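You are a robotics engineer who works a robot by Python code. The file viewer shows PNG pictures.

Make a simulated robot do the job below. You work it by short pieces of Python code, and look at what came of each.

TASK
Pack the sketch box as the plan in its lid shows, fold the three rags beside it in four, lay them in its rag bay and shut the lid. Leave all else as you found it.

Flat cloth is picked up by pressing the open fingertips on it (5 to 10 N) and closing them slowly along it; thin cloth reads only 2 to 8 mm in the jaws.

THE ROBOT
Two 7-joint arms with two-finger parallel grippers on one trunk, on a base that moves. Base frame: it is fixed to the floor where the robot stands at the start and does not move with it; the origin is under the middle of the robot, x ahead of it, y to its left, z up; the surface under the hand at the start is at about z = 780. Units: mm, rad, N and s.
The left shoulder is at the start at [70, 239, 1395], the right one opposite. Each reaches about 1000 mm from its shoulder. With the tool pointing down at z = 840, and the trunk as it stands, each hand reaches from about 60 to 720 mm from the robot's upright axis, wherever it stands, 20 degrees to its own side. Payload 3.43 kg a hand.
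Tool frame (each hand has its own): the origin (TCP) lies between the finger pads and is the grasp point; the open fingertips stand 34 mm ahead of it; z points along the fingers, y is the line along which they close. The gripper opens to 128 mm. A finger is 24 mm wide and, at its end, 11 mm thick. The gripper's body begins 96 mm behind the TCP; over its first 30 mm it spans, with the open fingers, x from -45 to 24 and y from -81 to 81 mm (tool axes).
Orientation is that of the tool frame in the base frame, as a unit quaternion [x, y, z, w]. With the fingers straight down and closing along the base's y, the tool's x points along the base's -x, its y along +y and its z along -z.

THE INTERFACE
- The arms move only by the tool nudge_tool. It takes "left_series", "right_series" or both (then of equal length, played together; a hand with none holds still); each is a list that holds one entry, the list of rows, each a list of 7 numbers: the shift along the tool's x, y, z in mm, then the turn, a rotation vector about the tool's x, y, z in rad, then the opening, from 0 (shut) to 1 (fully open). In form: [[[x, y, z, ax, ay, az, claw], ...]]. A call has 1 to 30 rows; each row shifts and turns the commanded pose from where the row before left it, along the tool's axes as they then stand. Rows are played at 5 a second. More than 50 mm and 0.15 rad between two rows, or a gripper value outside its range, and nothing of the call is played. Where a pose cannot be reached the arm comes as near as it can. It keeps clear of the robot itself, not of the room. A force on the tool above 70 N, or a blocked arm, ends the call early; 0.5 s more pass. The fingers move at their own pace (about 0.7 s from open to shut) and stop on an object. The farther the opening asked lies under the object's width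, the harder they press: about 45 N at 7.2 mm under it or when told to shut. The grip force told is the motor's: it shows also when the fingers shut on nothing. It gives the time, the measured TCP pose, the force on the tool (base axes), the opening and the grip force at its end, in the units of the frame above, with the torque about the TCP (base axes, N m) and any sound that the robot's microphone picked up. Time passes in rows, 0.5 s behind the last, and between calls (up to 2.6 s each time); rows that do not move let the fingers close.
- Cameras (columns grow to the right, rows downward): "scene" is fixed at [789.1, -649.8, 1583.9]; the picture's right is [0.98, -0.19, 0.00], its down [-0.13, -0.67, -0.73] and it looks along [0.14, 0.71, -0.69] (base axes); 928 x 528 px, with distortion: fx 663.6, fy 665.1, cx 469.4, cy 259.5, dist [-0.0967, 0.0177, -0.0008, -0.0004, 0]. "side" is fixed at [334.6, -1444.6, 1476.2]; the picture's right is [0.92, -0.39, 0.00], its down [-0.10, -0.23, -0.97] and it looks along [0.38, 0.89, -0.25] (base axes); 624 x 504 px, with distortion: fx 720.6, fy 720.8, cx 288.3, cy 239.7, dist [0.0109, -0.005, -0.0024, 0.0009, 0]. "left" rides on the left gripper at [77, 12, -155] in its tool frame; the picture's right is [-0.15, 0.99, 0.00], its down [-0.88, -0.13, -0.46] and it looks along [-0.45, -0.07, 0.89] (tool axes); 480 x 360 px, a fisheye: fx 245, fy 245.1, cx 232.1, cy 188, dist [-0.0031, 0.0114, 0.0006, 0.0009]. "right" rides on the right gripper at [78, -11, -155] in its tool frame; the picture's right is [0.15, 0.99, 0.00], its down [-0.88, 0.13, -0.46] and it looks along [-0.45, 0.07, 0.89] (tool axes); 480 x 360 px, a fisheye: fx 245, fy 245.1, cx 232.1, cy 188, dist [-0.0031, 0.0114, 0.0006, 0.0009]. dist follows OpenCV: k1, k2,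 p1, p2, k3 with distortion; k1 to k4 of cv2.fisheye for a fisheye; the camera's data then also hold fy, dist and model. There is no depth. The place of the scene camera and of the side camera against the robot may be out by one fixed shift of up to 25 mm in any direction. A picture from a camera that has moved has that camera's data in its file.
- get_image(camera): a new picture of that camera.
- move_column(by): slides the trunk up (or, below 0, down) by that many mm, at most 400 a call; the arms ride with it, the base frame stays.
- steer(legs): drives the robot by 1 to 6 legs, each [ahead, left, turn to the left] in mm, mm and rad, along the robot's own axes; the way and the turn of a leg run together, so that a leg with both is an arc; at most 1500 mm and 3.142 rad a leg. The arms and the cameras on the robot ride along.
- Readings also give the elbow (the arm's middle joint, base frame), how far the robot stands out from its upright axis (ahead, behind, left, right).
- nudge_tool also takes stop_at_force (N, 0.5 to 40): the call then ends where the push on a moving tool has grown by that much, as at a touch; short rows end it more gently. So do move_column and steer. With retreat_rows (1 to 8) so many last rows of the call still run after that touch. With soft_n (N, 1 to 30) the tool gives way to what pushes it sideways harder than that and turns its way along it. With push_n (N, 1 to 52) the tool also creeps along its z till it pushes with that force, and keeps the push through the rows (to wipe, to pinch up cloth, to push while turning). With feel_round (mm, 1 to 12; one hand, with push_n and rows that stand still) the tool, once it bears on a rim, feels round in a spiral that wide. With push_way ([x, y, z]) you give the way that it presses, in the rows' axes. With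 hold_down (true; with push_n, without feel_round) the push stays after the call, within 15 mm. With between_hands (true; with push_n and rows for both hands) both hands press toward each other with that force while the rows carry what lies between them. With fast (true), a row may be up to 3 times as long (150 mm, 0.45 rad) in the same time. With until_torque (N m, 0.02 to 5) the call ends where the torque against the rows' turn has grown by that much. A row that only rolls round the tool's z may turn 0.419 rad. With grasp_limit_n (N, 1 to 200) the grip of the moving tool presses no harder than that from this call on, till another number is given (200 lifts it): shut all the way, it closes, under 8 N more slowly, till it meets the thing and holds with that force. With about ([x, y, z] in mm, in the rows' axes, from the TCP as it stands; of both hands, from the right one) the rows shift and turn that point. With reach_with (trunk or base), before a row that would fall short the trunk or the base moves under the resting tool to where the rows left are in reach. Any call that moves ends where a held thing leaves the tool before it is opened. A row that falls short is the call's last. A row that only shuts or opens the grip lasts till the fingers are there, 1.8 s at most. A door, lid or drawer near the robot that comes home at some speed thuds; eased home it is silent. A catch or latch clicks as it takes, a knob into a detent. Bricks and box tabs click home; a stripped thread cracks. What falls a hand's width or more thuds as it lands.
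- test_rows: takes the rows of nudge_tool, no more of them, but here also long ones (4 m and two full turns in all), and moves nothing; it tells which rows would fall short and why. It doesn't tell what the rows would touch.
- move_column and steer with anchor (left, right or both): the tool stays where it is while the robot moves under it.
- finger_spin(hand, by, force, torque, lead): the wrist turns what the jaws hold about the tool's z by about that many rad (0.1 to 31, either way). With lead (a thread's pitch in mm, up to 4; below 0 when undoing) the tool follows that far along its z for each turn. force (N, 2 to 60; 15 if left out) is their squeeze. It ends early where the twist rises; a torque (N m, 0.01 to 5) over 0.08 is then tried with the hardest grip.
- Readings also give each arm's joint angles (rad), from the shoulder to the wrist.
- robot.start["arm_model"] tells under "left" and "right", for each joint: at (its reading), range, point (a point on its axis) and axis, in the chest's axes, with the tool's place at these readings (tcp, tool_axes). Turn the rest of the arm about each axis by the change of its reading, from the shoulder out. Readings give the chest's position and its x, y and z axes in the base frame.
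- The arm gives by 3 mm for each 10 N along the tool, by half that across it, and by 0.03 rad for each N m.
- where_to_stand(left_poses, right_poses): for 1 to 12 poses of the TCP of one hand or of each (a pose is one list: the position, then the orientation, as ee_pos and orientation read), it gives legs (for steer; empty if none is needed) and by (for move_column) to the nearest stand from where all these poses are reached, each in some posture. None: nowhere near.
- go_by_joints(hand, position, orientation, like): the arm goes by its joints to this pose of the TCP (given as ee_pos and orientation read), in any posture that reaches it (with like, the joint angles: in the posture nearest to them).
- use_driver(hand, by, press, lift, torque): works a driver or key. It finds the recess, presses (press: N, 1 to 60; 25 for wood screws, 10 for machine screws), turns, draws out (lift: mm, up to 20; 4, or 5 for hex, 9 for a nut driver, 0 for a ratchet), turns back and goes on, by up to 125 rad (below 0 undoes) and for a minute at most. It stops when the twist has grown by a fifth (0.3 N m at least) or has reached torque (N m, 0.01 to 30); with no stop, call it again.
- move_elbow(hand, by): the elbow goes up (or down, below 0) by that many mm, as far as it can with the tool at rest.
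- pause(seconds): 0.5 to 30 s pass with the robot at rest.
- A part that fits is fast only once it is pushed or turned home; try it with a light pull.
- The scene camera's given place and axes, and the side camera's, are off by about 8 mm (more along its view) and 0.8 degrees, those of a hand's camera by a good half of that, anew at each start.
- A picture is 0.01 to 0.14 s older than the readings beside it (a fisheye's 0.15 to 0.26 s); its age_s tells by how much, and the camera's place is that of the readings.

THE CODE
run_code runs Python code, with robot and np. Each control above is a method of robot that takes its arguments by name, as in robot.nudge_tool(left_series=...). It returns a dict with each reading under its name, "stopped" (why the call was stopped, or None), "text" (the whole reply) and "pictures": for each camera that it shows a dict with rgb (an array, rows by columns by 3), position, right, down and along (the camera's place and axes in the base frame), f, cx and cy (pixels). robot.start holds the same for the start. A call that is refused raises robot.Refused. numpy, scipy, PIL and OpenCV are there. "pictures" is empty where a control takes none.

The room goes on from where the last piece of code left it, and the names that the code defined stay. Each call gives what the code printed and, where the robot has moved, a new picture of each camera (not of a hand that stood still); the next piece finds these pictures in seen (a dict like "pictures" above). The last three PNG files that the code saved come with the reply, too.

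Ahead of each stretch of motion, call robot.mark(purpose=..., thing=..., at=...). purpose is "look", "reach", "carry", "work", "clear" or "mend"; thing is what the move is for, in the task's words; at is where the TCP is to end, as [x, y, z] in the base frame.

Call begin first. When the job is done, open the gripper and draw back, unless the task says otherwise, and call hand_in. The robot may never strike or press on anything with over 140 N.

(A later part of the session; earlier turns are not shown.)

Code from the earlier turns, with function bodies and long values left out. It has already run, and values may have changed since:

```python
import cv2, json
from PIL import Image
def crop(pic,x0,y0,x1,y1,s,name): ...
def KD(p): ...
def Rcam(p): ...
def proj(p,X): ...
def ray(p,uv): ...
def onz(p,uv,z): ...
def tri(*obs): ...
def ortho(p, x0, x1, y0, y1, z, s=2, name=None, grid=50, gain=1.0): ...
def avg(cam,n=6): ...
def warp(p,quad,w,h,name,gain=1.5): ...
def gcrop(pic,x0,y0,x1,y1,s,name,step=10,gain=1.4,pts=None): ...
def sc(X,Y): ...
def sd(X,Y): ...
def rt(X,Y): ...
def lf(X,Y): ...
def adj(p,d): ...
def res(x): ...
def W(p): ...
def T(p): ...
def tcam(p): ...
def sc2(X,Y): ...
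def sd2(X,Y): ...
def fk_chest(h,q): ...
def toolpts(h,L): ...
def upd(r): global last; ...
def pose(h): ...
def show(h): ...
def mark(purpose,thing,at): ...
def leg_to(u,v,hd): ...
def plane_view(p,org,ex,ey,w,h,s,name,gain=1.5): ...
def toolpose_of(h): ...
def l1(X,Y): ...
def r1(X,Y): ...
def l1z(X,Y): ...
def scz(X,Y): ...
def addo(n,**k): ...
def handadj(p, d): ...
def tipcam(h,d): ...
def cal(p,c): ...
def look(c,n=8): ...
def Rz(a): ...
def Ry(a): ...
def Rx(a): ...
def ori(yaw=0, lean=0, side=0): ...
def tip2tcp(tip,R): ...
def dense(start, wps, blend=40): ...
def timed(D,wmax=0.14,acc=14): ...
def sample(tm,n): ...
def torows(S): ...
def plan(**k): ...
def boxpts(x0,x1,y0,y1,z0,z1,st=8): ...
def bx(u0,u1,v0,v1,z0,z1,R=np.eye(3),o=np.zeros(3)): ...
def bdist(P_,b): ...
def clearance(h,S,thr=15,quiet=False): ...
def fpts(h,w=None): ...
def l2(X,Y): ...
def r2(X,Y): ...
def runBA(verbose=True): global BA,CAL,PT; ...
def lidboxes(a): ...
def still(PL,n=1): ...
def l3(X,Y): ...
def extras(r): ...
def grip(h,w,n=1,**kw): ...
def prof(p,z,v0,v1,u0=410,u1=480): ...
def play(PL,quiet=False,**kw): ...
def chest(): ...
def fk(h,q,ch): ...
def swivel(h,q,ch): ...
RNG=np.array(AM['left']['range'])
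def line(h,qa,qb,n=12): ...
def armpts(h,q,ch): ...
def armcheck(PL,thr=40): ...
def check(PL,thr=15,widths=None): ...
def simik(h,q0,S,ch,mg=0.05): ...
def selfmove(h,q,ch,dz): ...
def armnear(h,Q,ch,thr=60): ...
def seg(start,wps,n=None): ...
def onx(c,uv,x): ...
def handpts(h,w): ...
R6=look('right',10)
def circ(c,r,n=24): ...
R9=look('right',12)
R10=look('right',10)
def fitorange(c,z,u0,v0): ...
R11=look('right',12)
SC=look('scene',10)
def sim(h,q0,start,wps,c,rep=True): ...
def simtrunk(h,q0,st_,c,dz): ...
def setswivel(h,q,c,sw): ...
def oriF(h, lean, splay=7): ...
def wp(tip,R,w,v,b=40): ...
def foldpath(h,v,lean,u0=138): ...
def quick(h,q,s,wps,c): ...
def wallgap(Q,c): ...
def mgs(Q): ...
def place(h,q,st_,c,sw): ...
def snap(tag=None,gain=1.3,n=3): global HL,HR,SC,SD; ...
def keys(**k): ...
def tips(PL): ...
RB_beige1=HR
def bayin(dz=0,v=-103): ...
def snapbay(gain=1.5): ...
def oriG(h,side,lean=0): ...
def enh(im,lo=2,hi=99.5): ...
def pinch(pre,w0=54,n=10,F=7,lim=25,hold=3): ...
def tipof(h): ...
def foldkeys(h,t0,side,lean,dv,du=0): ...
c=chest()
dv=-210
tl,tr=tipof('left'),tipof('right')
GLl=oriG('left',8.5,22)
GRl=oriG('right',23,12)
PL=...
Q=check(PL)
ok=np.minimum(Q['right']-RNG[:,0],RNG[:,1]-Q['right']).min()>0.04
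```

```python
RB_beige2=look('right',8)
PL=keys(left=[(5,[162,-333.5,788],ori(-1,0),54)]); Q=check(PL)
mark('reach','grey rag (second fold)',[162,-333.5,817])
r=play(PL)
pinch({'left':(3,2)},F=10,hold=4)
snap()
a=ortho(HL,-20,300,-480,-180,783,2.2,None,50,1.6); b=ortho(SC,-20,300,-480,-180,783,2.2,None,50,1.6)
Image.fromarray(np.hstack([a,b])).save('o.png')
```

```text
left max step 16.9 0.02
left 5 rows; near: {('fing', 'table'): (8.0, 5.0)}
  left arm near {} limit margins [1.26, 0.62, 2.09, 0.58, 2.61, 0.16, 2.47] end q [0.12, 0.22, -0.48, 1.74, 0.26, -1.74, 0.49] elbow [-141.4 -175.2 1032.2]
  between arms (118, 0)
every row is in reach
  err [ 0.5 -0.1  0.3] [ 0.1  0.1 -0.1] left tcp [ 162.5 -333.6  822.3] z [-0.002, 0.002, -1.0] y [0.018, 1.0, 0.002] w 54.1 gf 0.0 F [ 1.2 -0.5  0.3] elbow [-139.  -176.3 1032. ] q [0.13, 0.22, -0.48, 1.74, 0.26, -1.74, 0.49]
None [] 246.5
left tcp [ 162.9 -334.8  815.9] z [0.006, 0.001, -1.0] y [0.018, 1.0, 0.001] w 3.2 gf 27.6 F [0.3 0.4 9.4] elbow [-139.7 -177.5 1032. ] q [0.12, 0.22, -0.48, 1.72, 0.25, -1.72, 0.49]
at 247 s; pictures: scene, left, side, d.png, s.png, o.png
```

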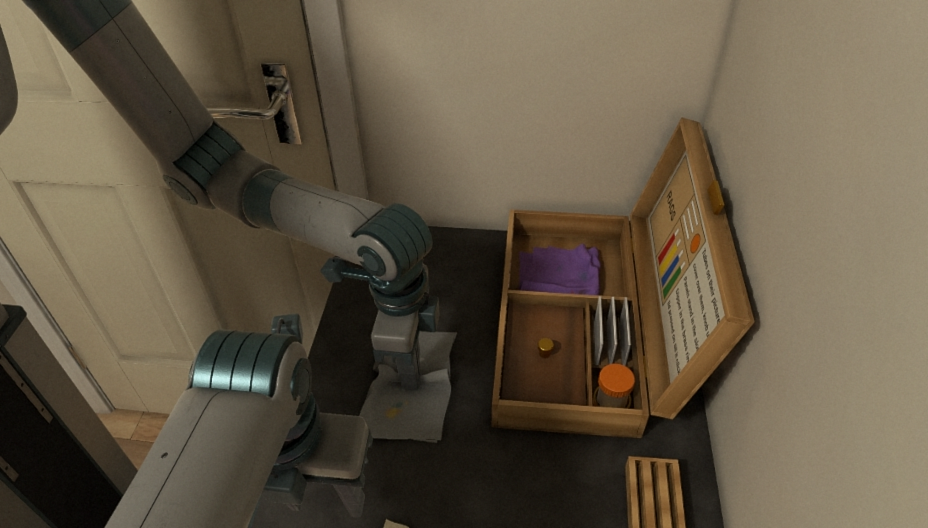

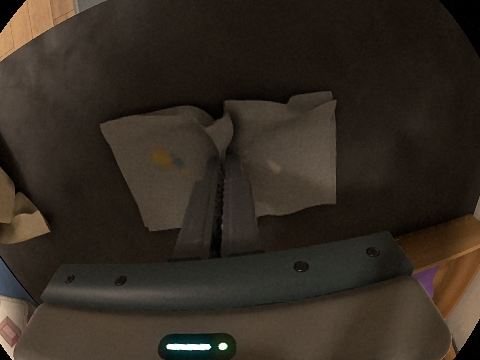

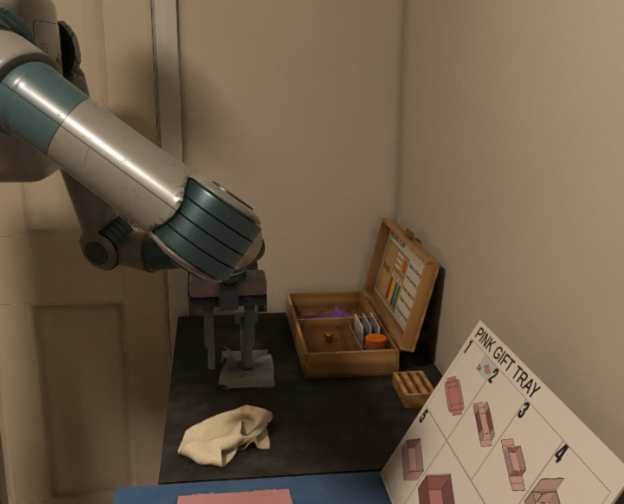

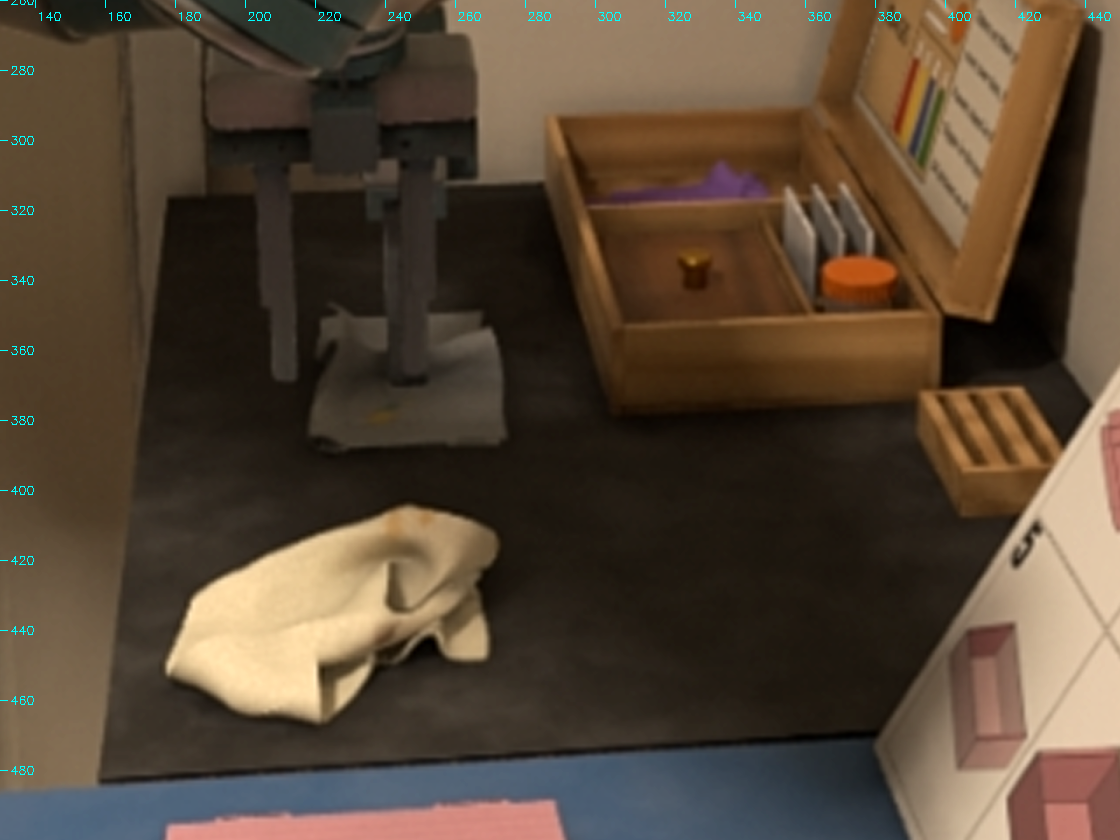

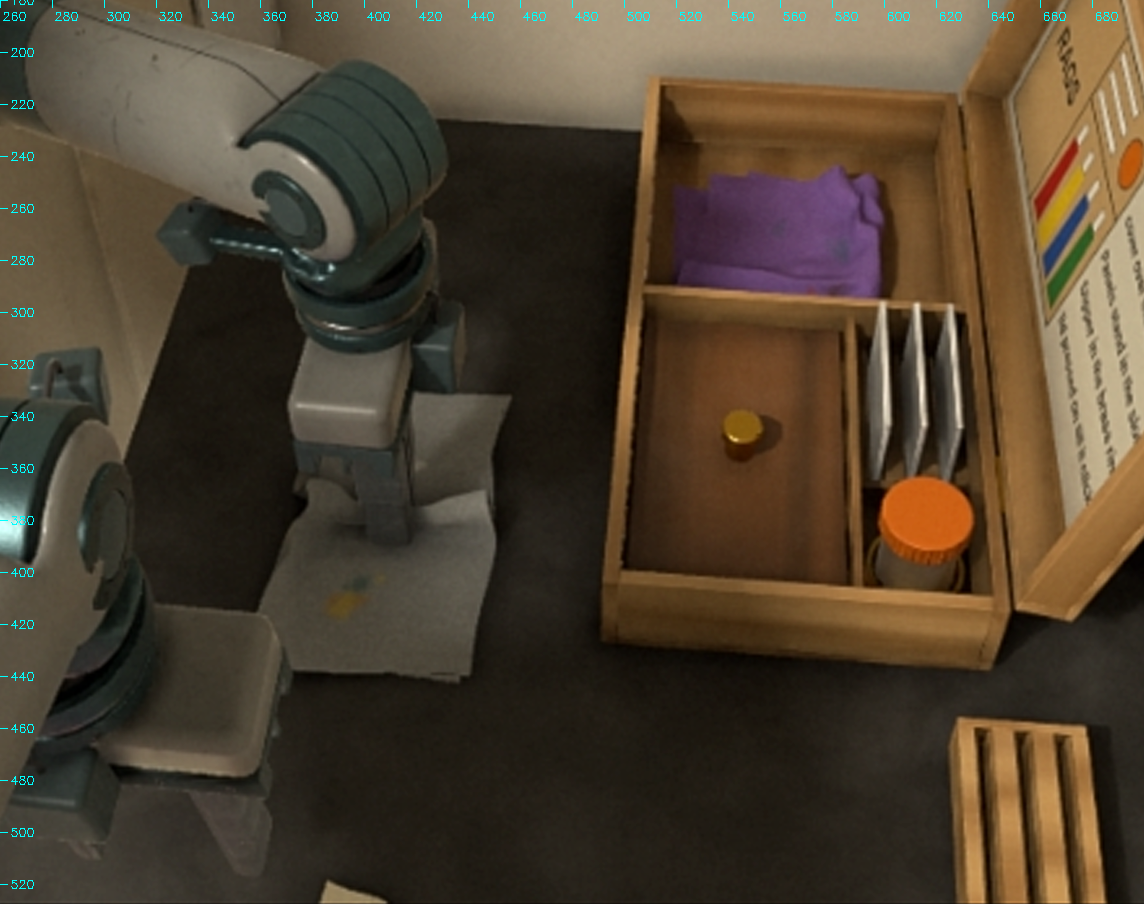

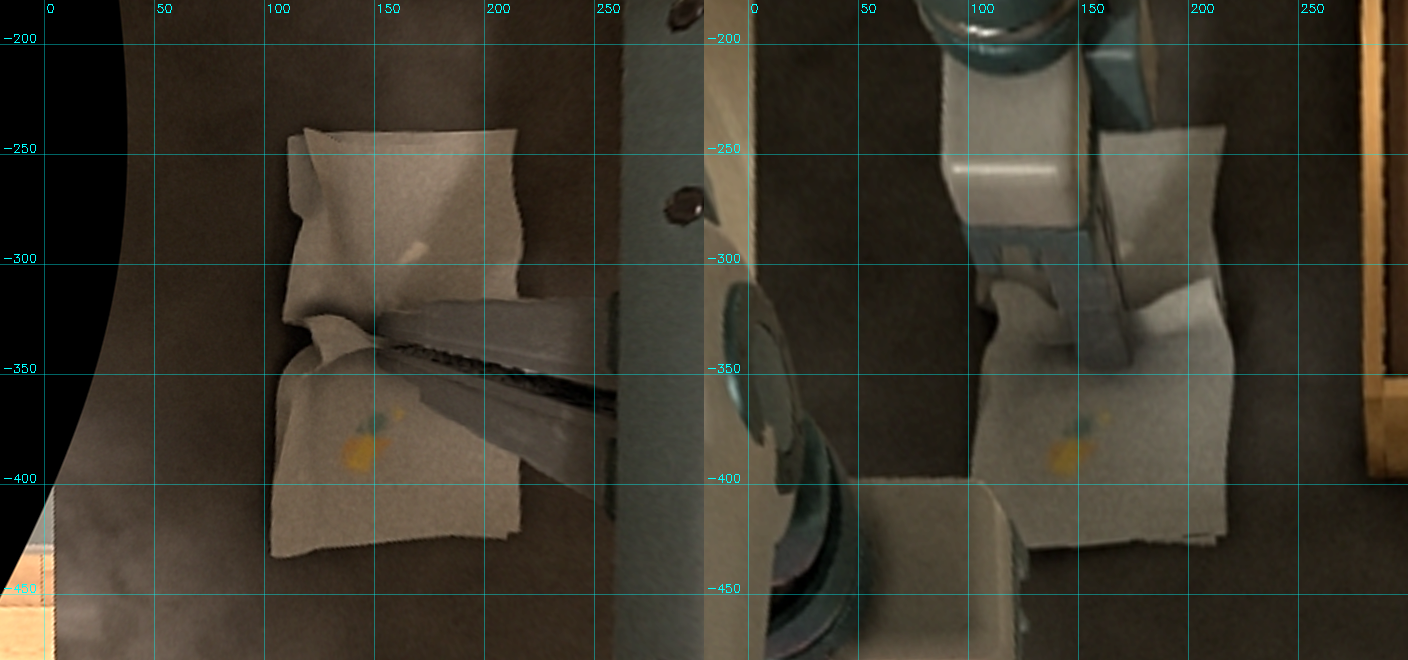

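```python
PL=keys(left=[(3,[163,-334,818],ori(0,2),0),(8,[178,-322,908],ori(8,12),0),(15,[202,-215,930],ori(52,14,-2),0),(23,[240,-97,920],ori(90,14,-4),0)]); Q=check(PL); print(wallgap(Q['left'],c))
mark('carry','grey rag',[408,-94,845])
r=play(still(PL,1))
snap()
a=gcrop(HL,150,60,330,240,4,None,step=20,gain=2.2); b=gcrop(SC,420,170,540,290,6,None,step=20,gain=1.8)
Image.fromarray(np.hstack([a,b])).save('h.png')
```

```text
left max step 21.9 0.134
left 23 rows; near: {('fing', 'table'): (1.8, 0.0)}
  left arm near {'wallL': (38, 23)} limit margins [1.22, 0.52, 2.08, 0.38, 2.61, 0.07, 1.73] end q [0.19, 0.12, 0.39, 1.89, 0.21, -1.91, 1.27] elbow [-112.  -192.3 1036.5]
  between arms (117, 4)
every row is in reach
37
  err [-0.4  1.2 -5.1] [ 0.1  0.1 -0. ] left tcp [231.4 -93.5 947.8] z [0.24, -0.065, -0.969] y [-0.971, -0.016, -0.24] w 3.0 gf 27.1 F [ 1.  -0.6 -0.4] elbow [-113.2 -192.4 1035. ] q [0.18, 0.12, 0.39, 1.89, 0.21, -1.9, 1.27]
at 252 s; pictures: scene, left, side, d.png, s.png, h.png
```

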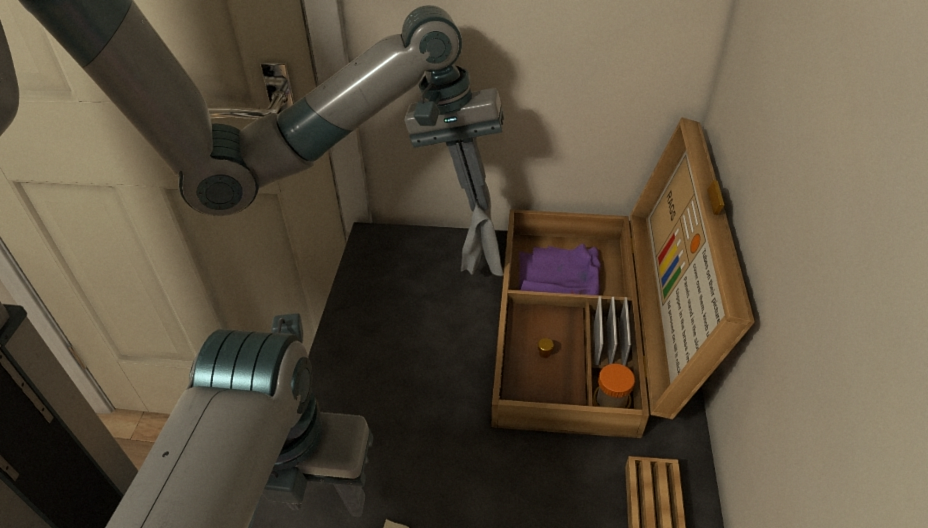

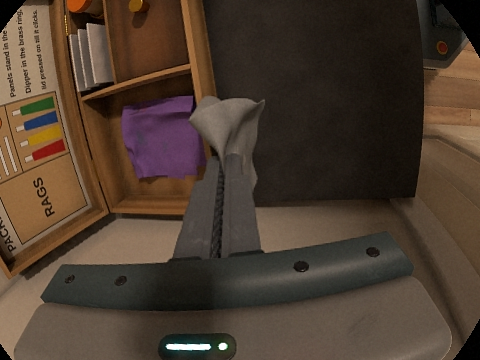

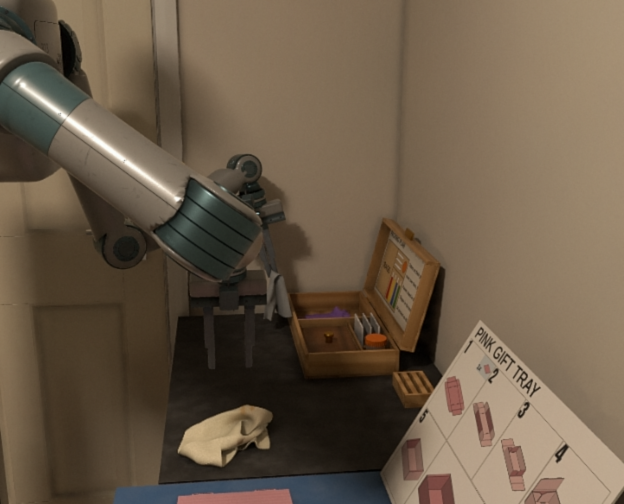

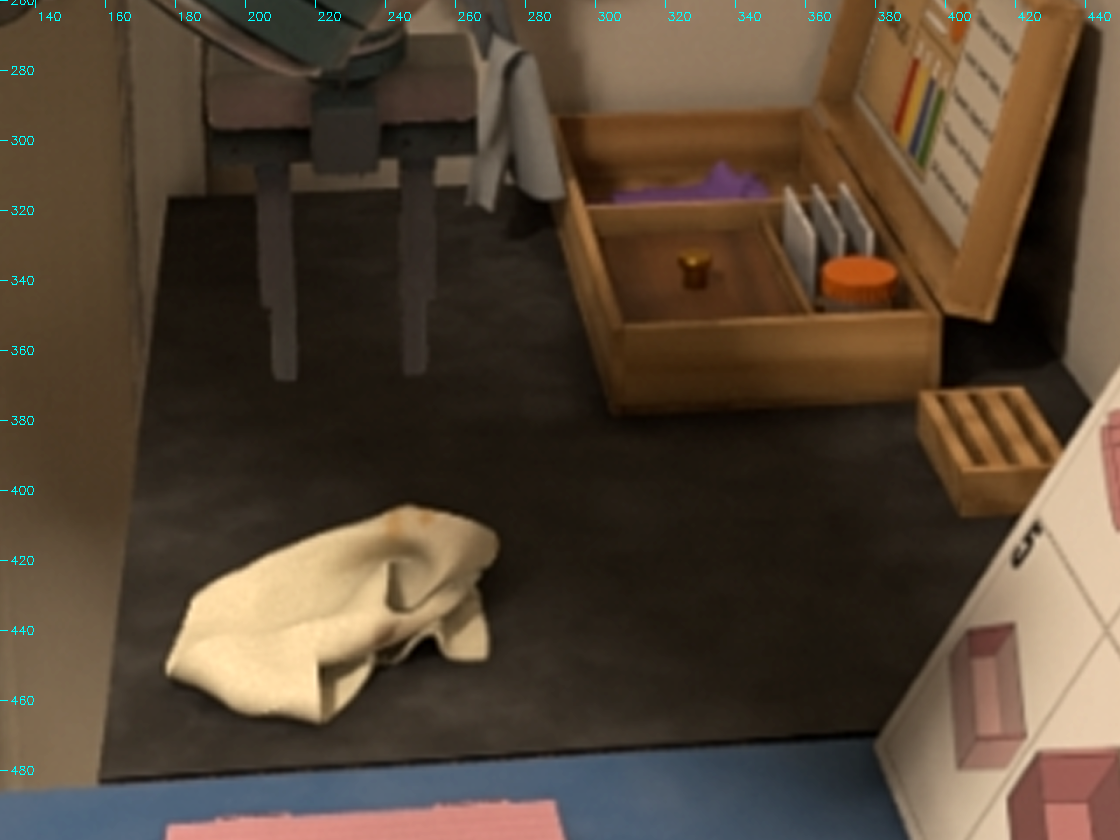

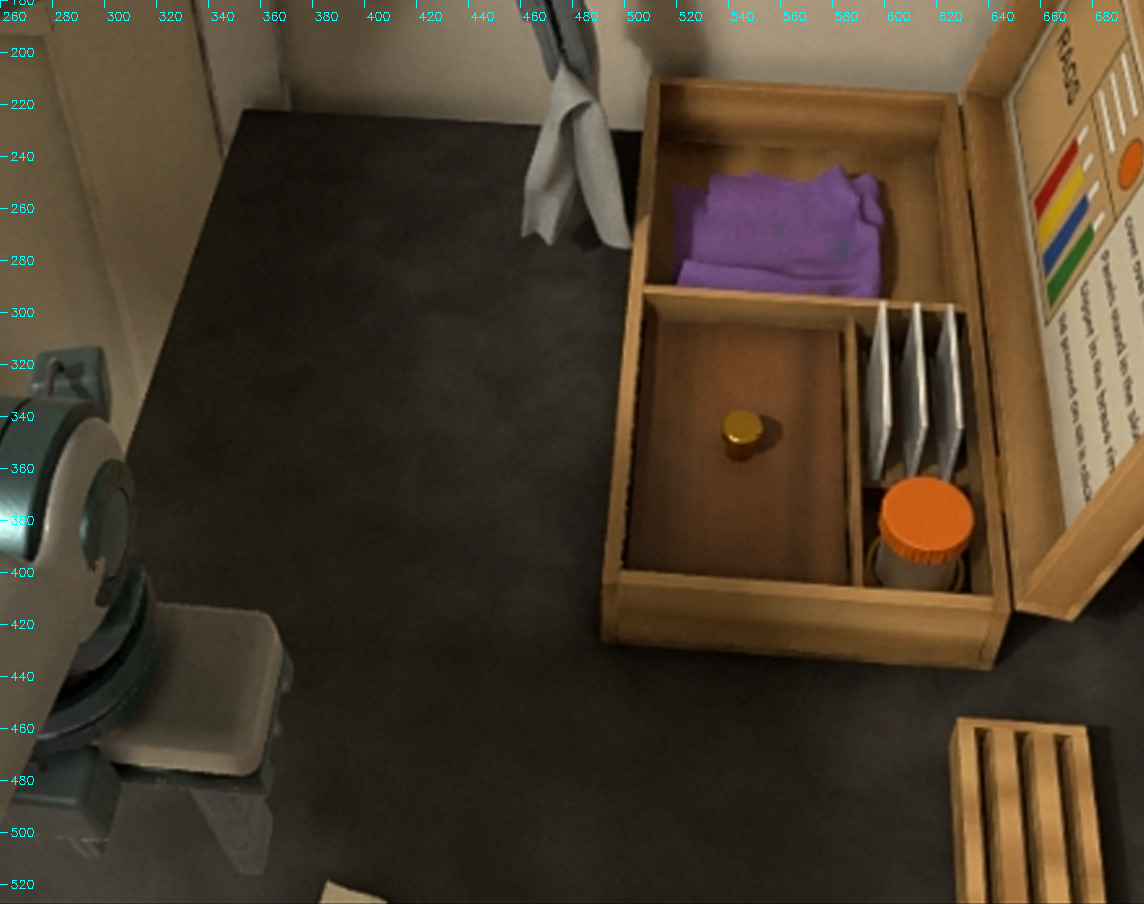

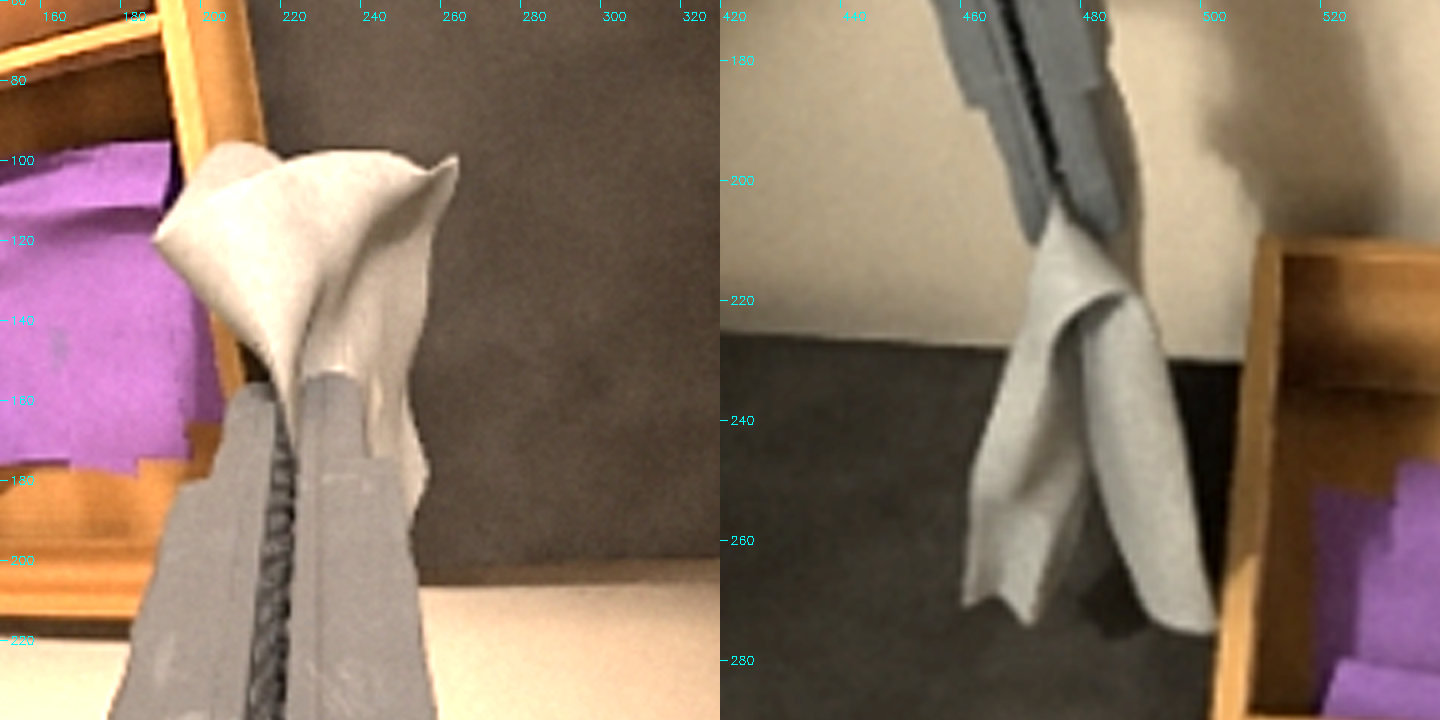

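```python
PL=keys(left=[(4,[305,-95,884],ori(90,12,-4),0),(9,[375,-95,838],ori(90,9,-3),0),(14,[414,-95,815],ori(90,6,-2),0)]); Q=check(PL); print(wallgap(Q['left'],c))
r=play(still(PL,1))
snapbay()
```

```text
left max step 24.1 0.015
left 14 rows; near: {}
  left arm near {'wallL': (35, 3)} limit margins [1.33, 0.52, 2.18, 0.62, 2.66, 0.11, 1.72] end q [0.65, 0.16, 0.23, 0.87, 0.05, -1.44, 1.29] elbow [  58.1 -177.2 1130.1]
  between arms (262, 12)
every row is in reach
35
  err [ 0.6 -0.5  0.3] [-0.3  0.3 -0.2] left tcp [411.  -94.3 849.1] z [0.099, -0.041, -0.994] y [-0.995, -0.0, -0.099] w 3.0 gf 27.0 F [-0.3  0.  -0.1] elbow [  61.7 -179.7 1132. ] q [0.66, 0.16, 0.24, 0.86, 0.04, -1.45, 1.28]
at 256 s; pictures: scene, left, side, d.png, s.png, h.png
```

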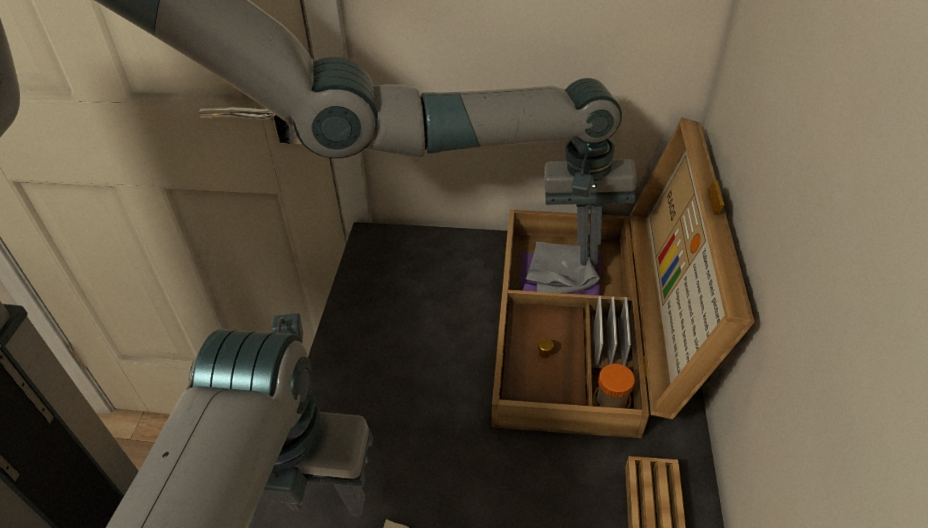

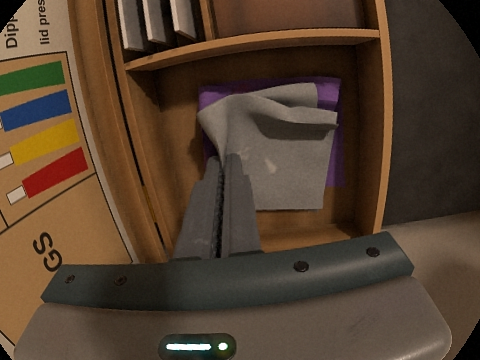

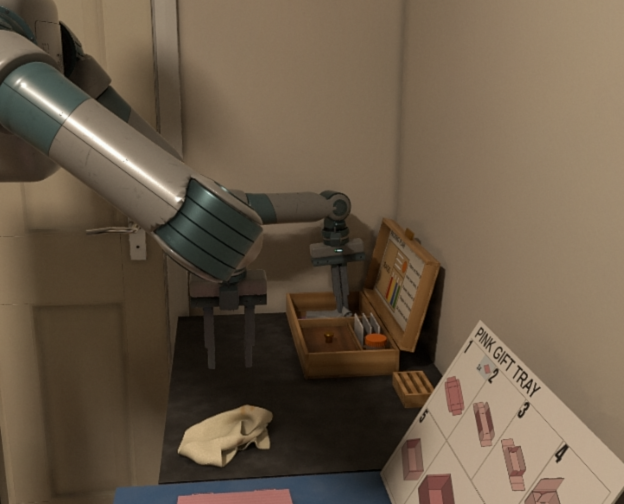

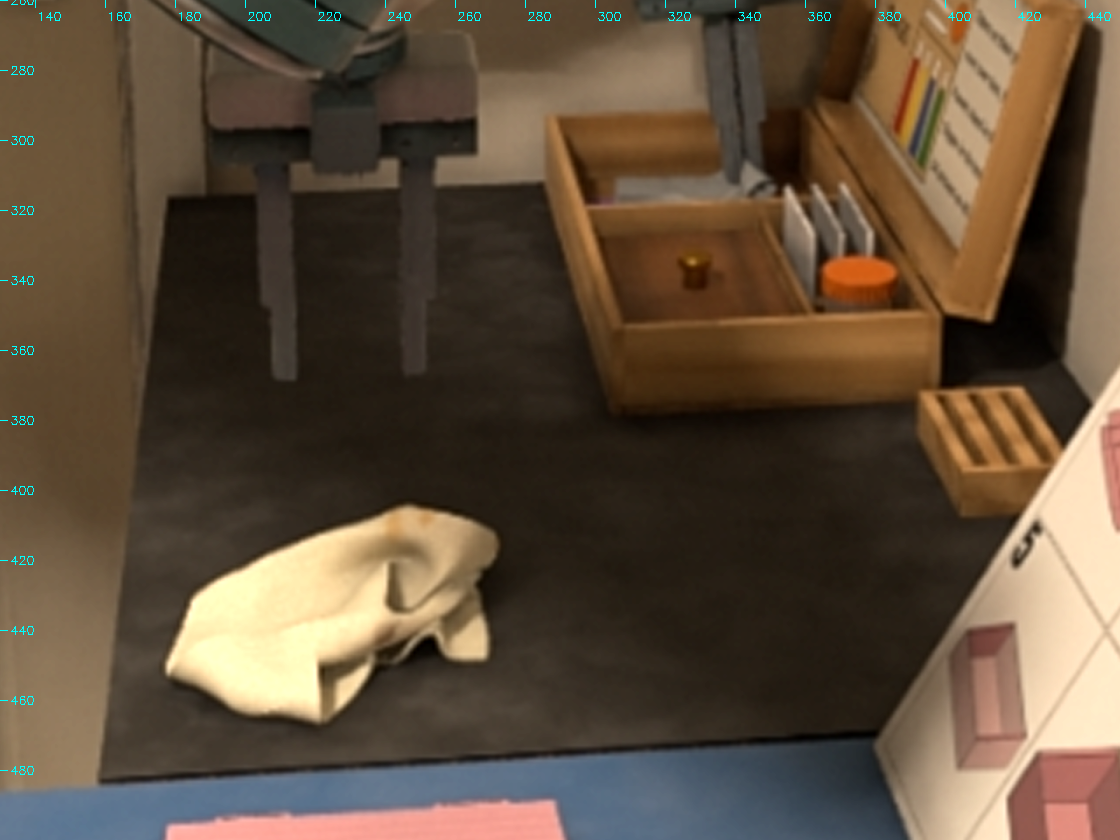

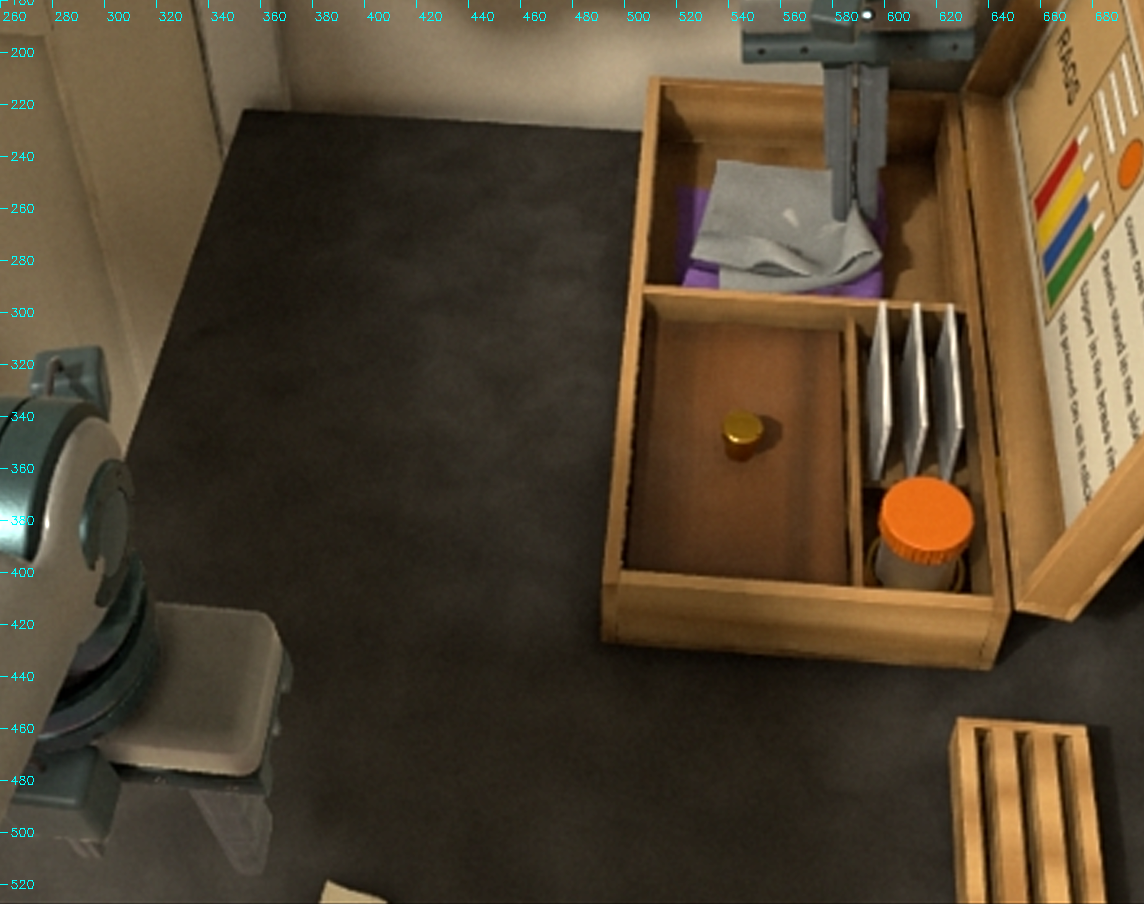

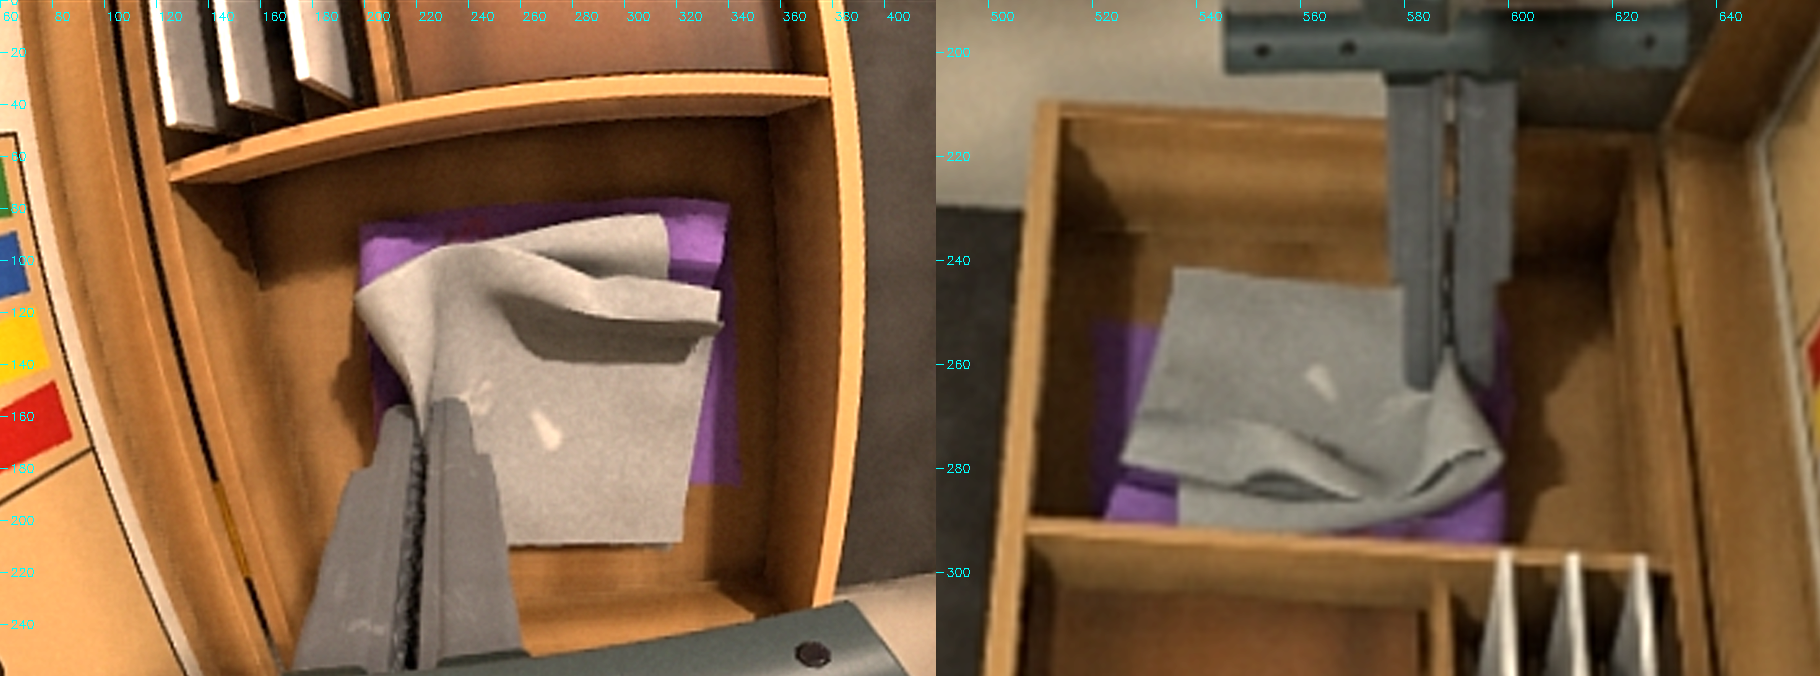

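```python
PL=keys(left=[(3,[420,-95,815],ori(90,6,-2),16),(6,[431,-95,836],ori(90,8,-2),26),(10,[398,-105,888],ori(90,12,-2),44)])
Q=check(PL)
mark('clear','grey rag',[391,-104,921])
r=play(still(PL,1))
snapbay()
ortho(HL,270,500,-210,10,802,4,'o.png',50,1.8)
```

```text
left max step 21.3 0.023
left 10 rows; near: {}
  left arm near {} limit margins [1.68, 0.53, 2.3, 0.8, 2.8, 0.36, 1.71] end q [0.53, 0.13, 0.27, 1.31, 0.07, -1.65, 1.29] elbow [  18.8 -192.4 1095.5]
  between arms (254, 10)
every row is in reach
  err [-1.   0.1  0.6] [-0.  -0.4  0.2] left tcp [ 390.  -103.7  921.8] z [0.214, -0.034, -0.976] y [-0.977, -0.011, -0.214] w 44.1 gf 0.0 F [ 0.9 -0.1 -0.3] elbow [  15.9 -190.6 1094. ] q [0.52, 0.13, 0.26, 1.32, 0.08, -1.65, 1.3]
at 258 s; pictures: scene, left, side, s.png, h.png, o.png
```

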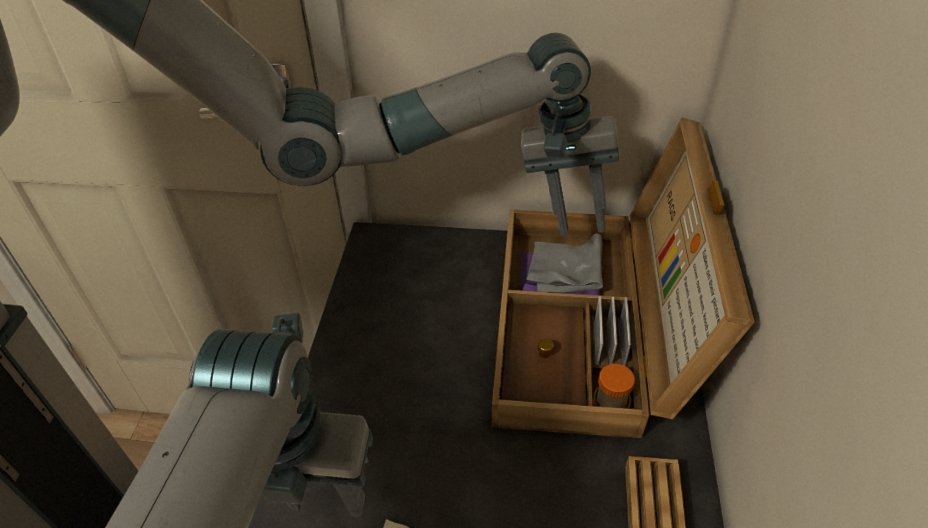

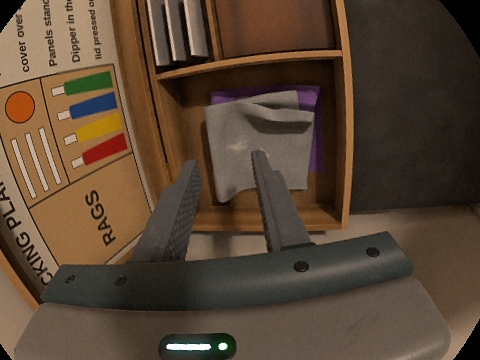

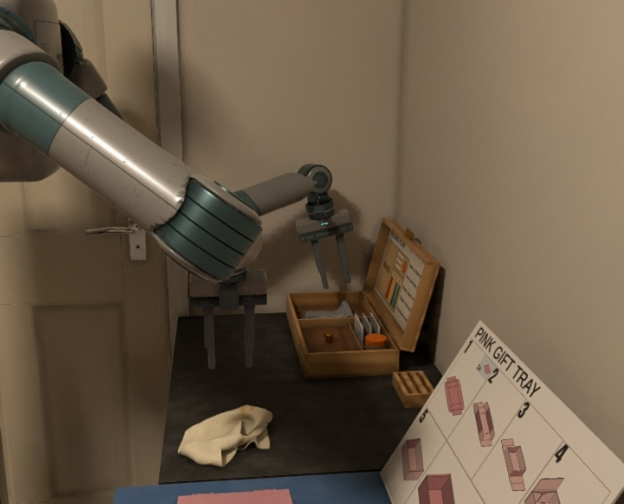

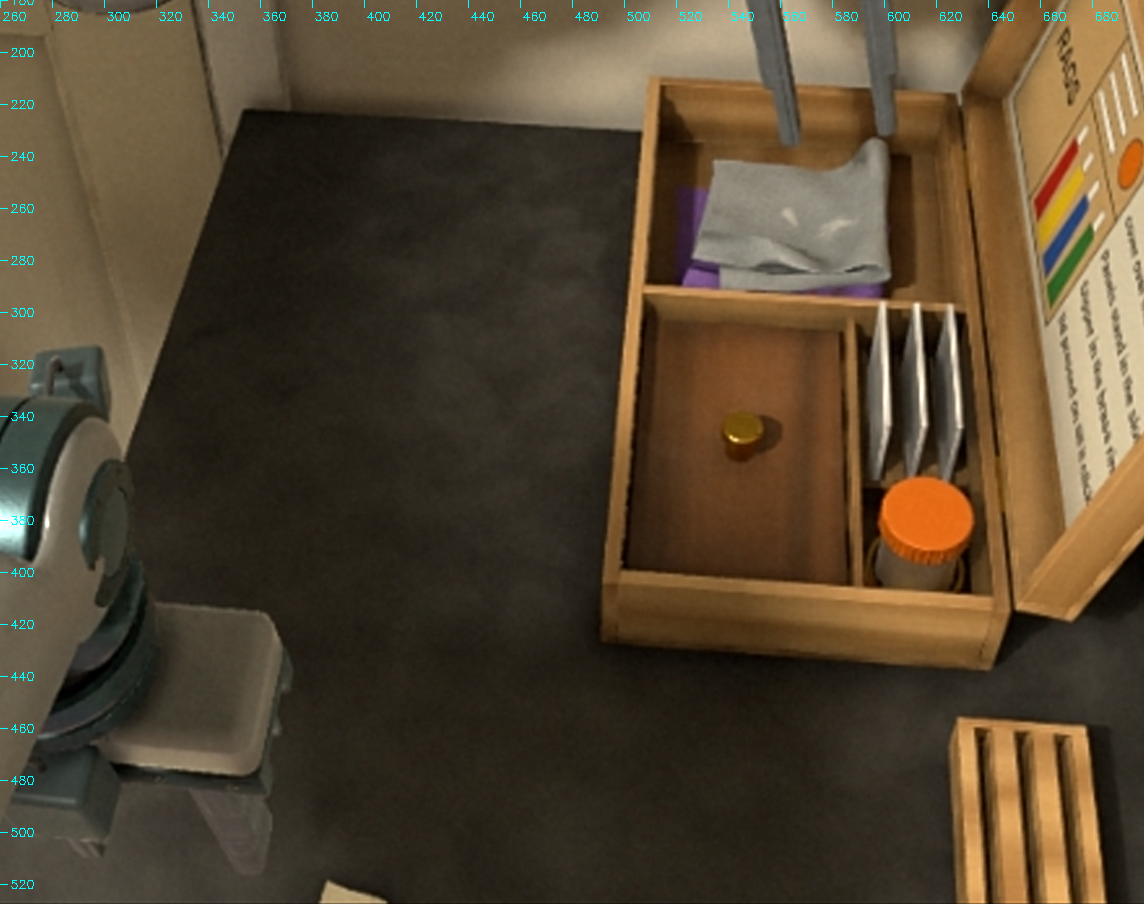

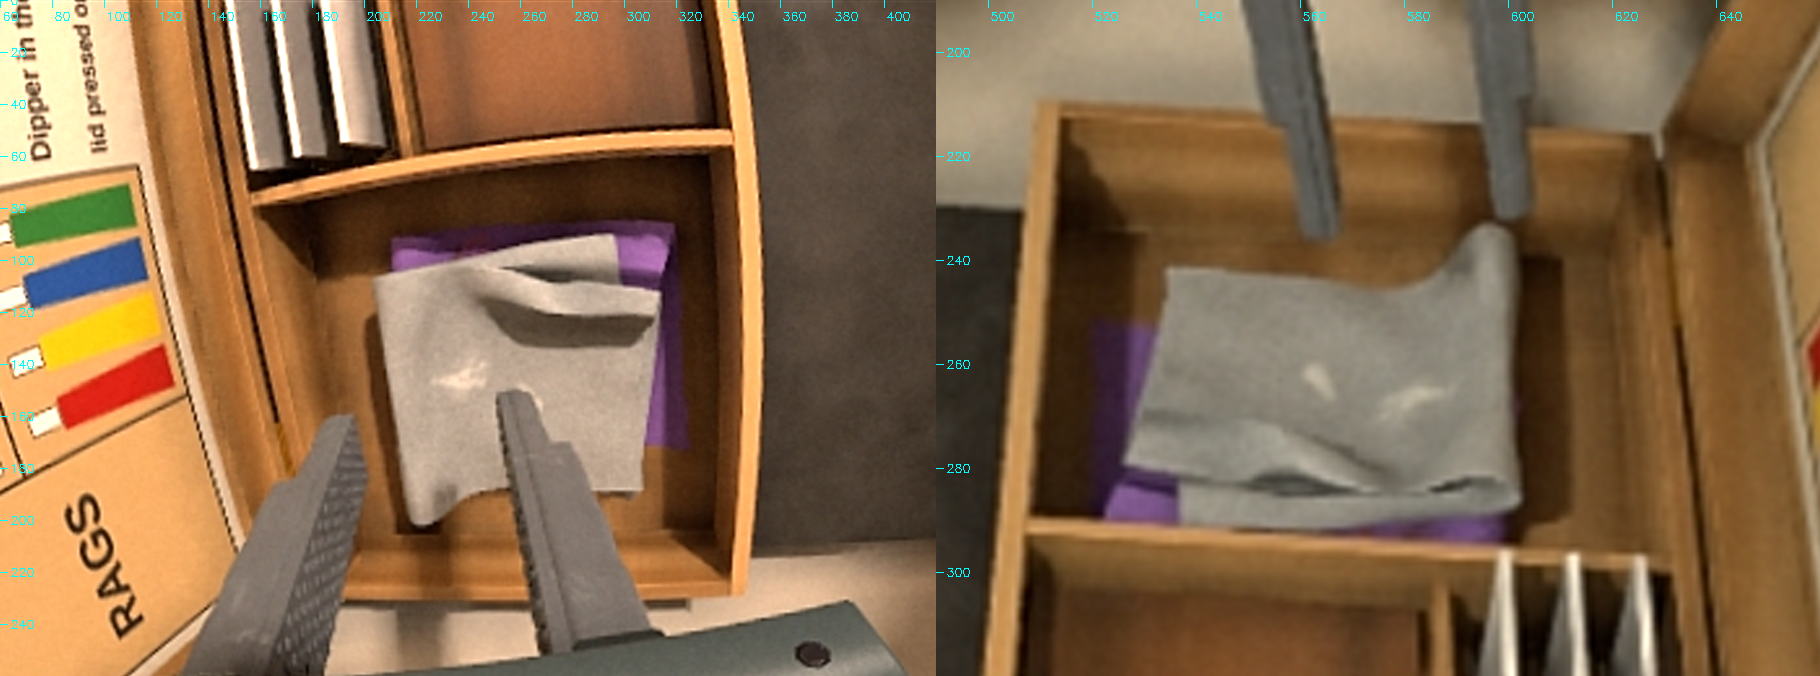

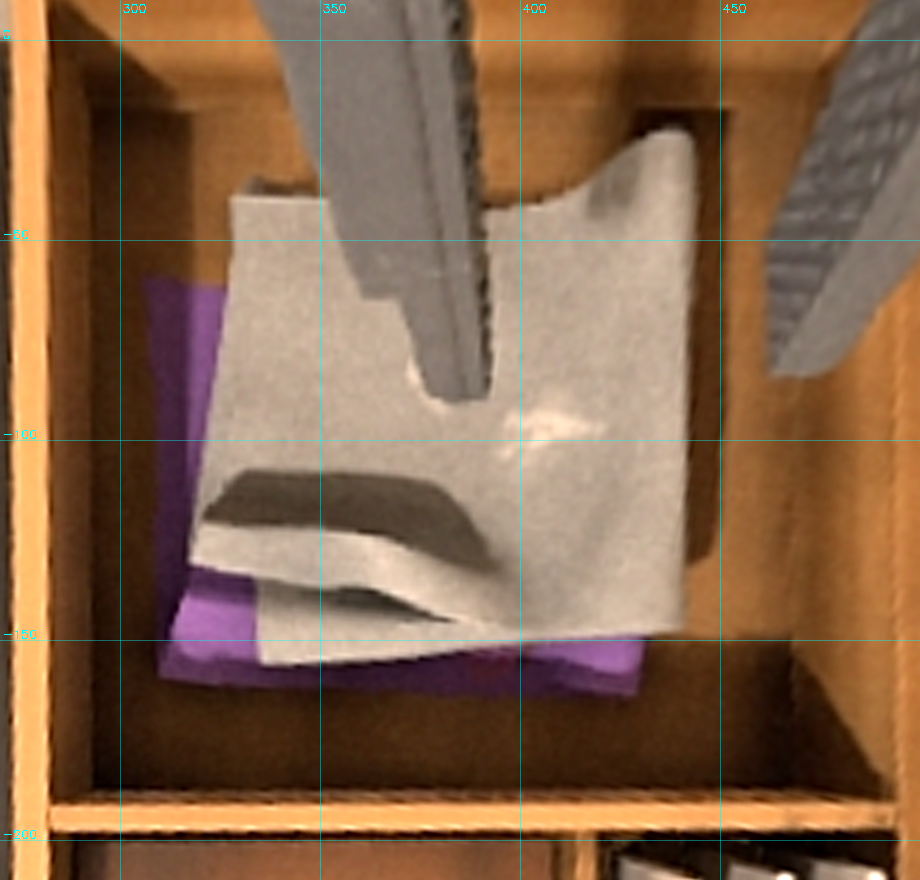

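```python
HRn=look('right',12); SDp=look('side',20)
views=[('R6',R6),('R9',R9),('R10',R10),('R11',R11),('BAr',BA['right']),('b1',RB_beige1),('b2',RB_beige2)]
def cropat(p,ctr,half,out=560,gain=1.2,step=10):
    P_=np.array([[ctr[0]+a*half,ctr[1]+b*half,z] for a in(-1,1) for b in(-1,1) for z in(780,830)]); uv=proj(p,P_)
    c_=0.5*(uv.min(0)+uv.max(0)); r_=0.5*(uv.max(0)-uv.min(0)).max()
    im=gcrop(p,int(c_[0]-r_),int(c_[1]-r_),int(c_[0]-r_)+int(2*r_),int(c_[1]-r_)+int(2*r_),out/int(2*r_),None,step=step,gain=gain)
    return cv2.resize(im,(out,out))
ims=[]
for n_,p in views:
    im=cropat(p,(118,-630),100,620,1.15,20); cv2.putText(im,n_+str(np.round(p['position']).tolist()),(30,600),0,0.6,(0,255,0),1); ims.append(im)
Image.fromarray(np.vstack([np.hstack(ims[:2]),np.hstack(ims[2:4])])).save('a.png')
Image.fromarray(np.vstack([np.hstack(ims[4:6]),np.hstack([ims[6],ims[6]*0])])).save('b.png')
gcrop(SDp,170,395,282,475,11,'d.png',step=10,gain=1.3)
```

```text
at 258 s; pictures: a.png, b.png, d.png
```

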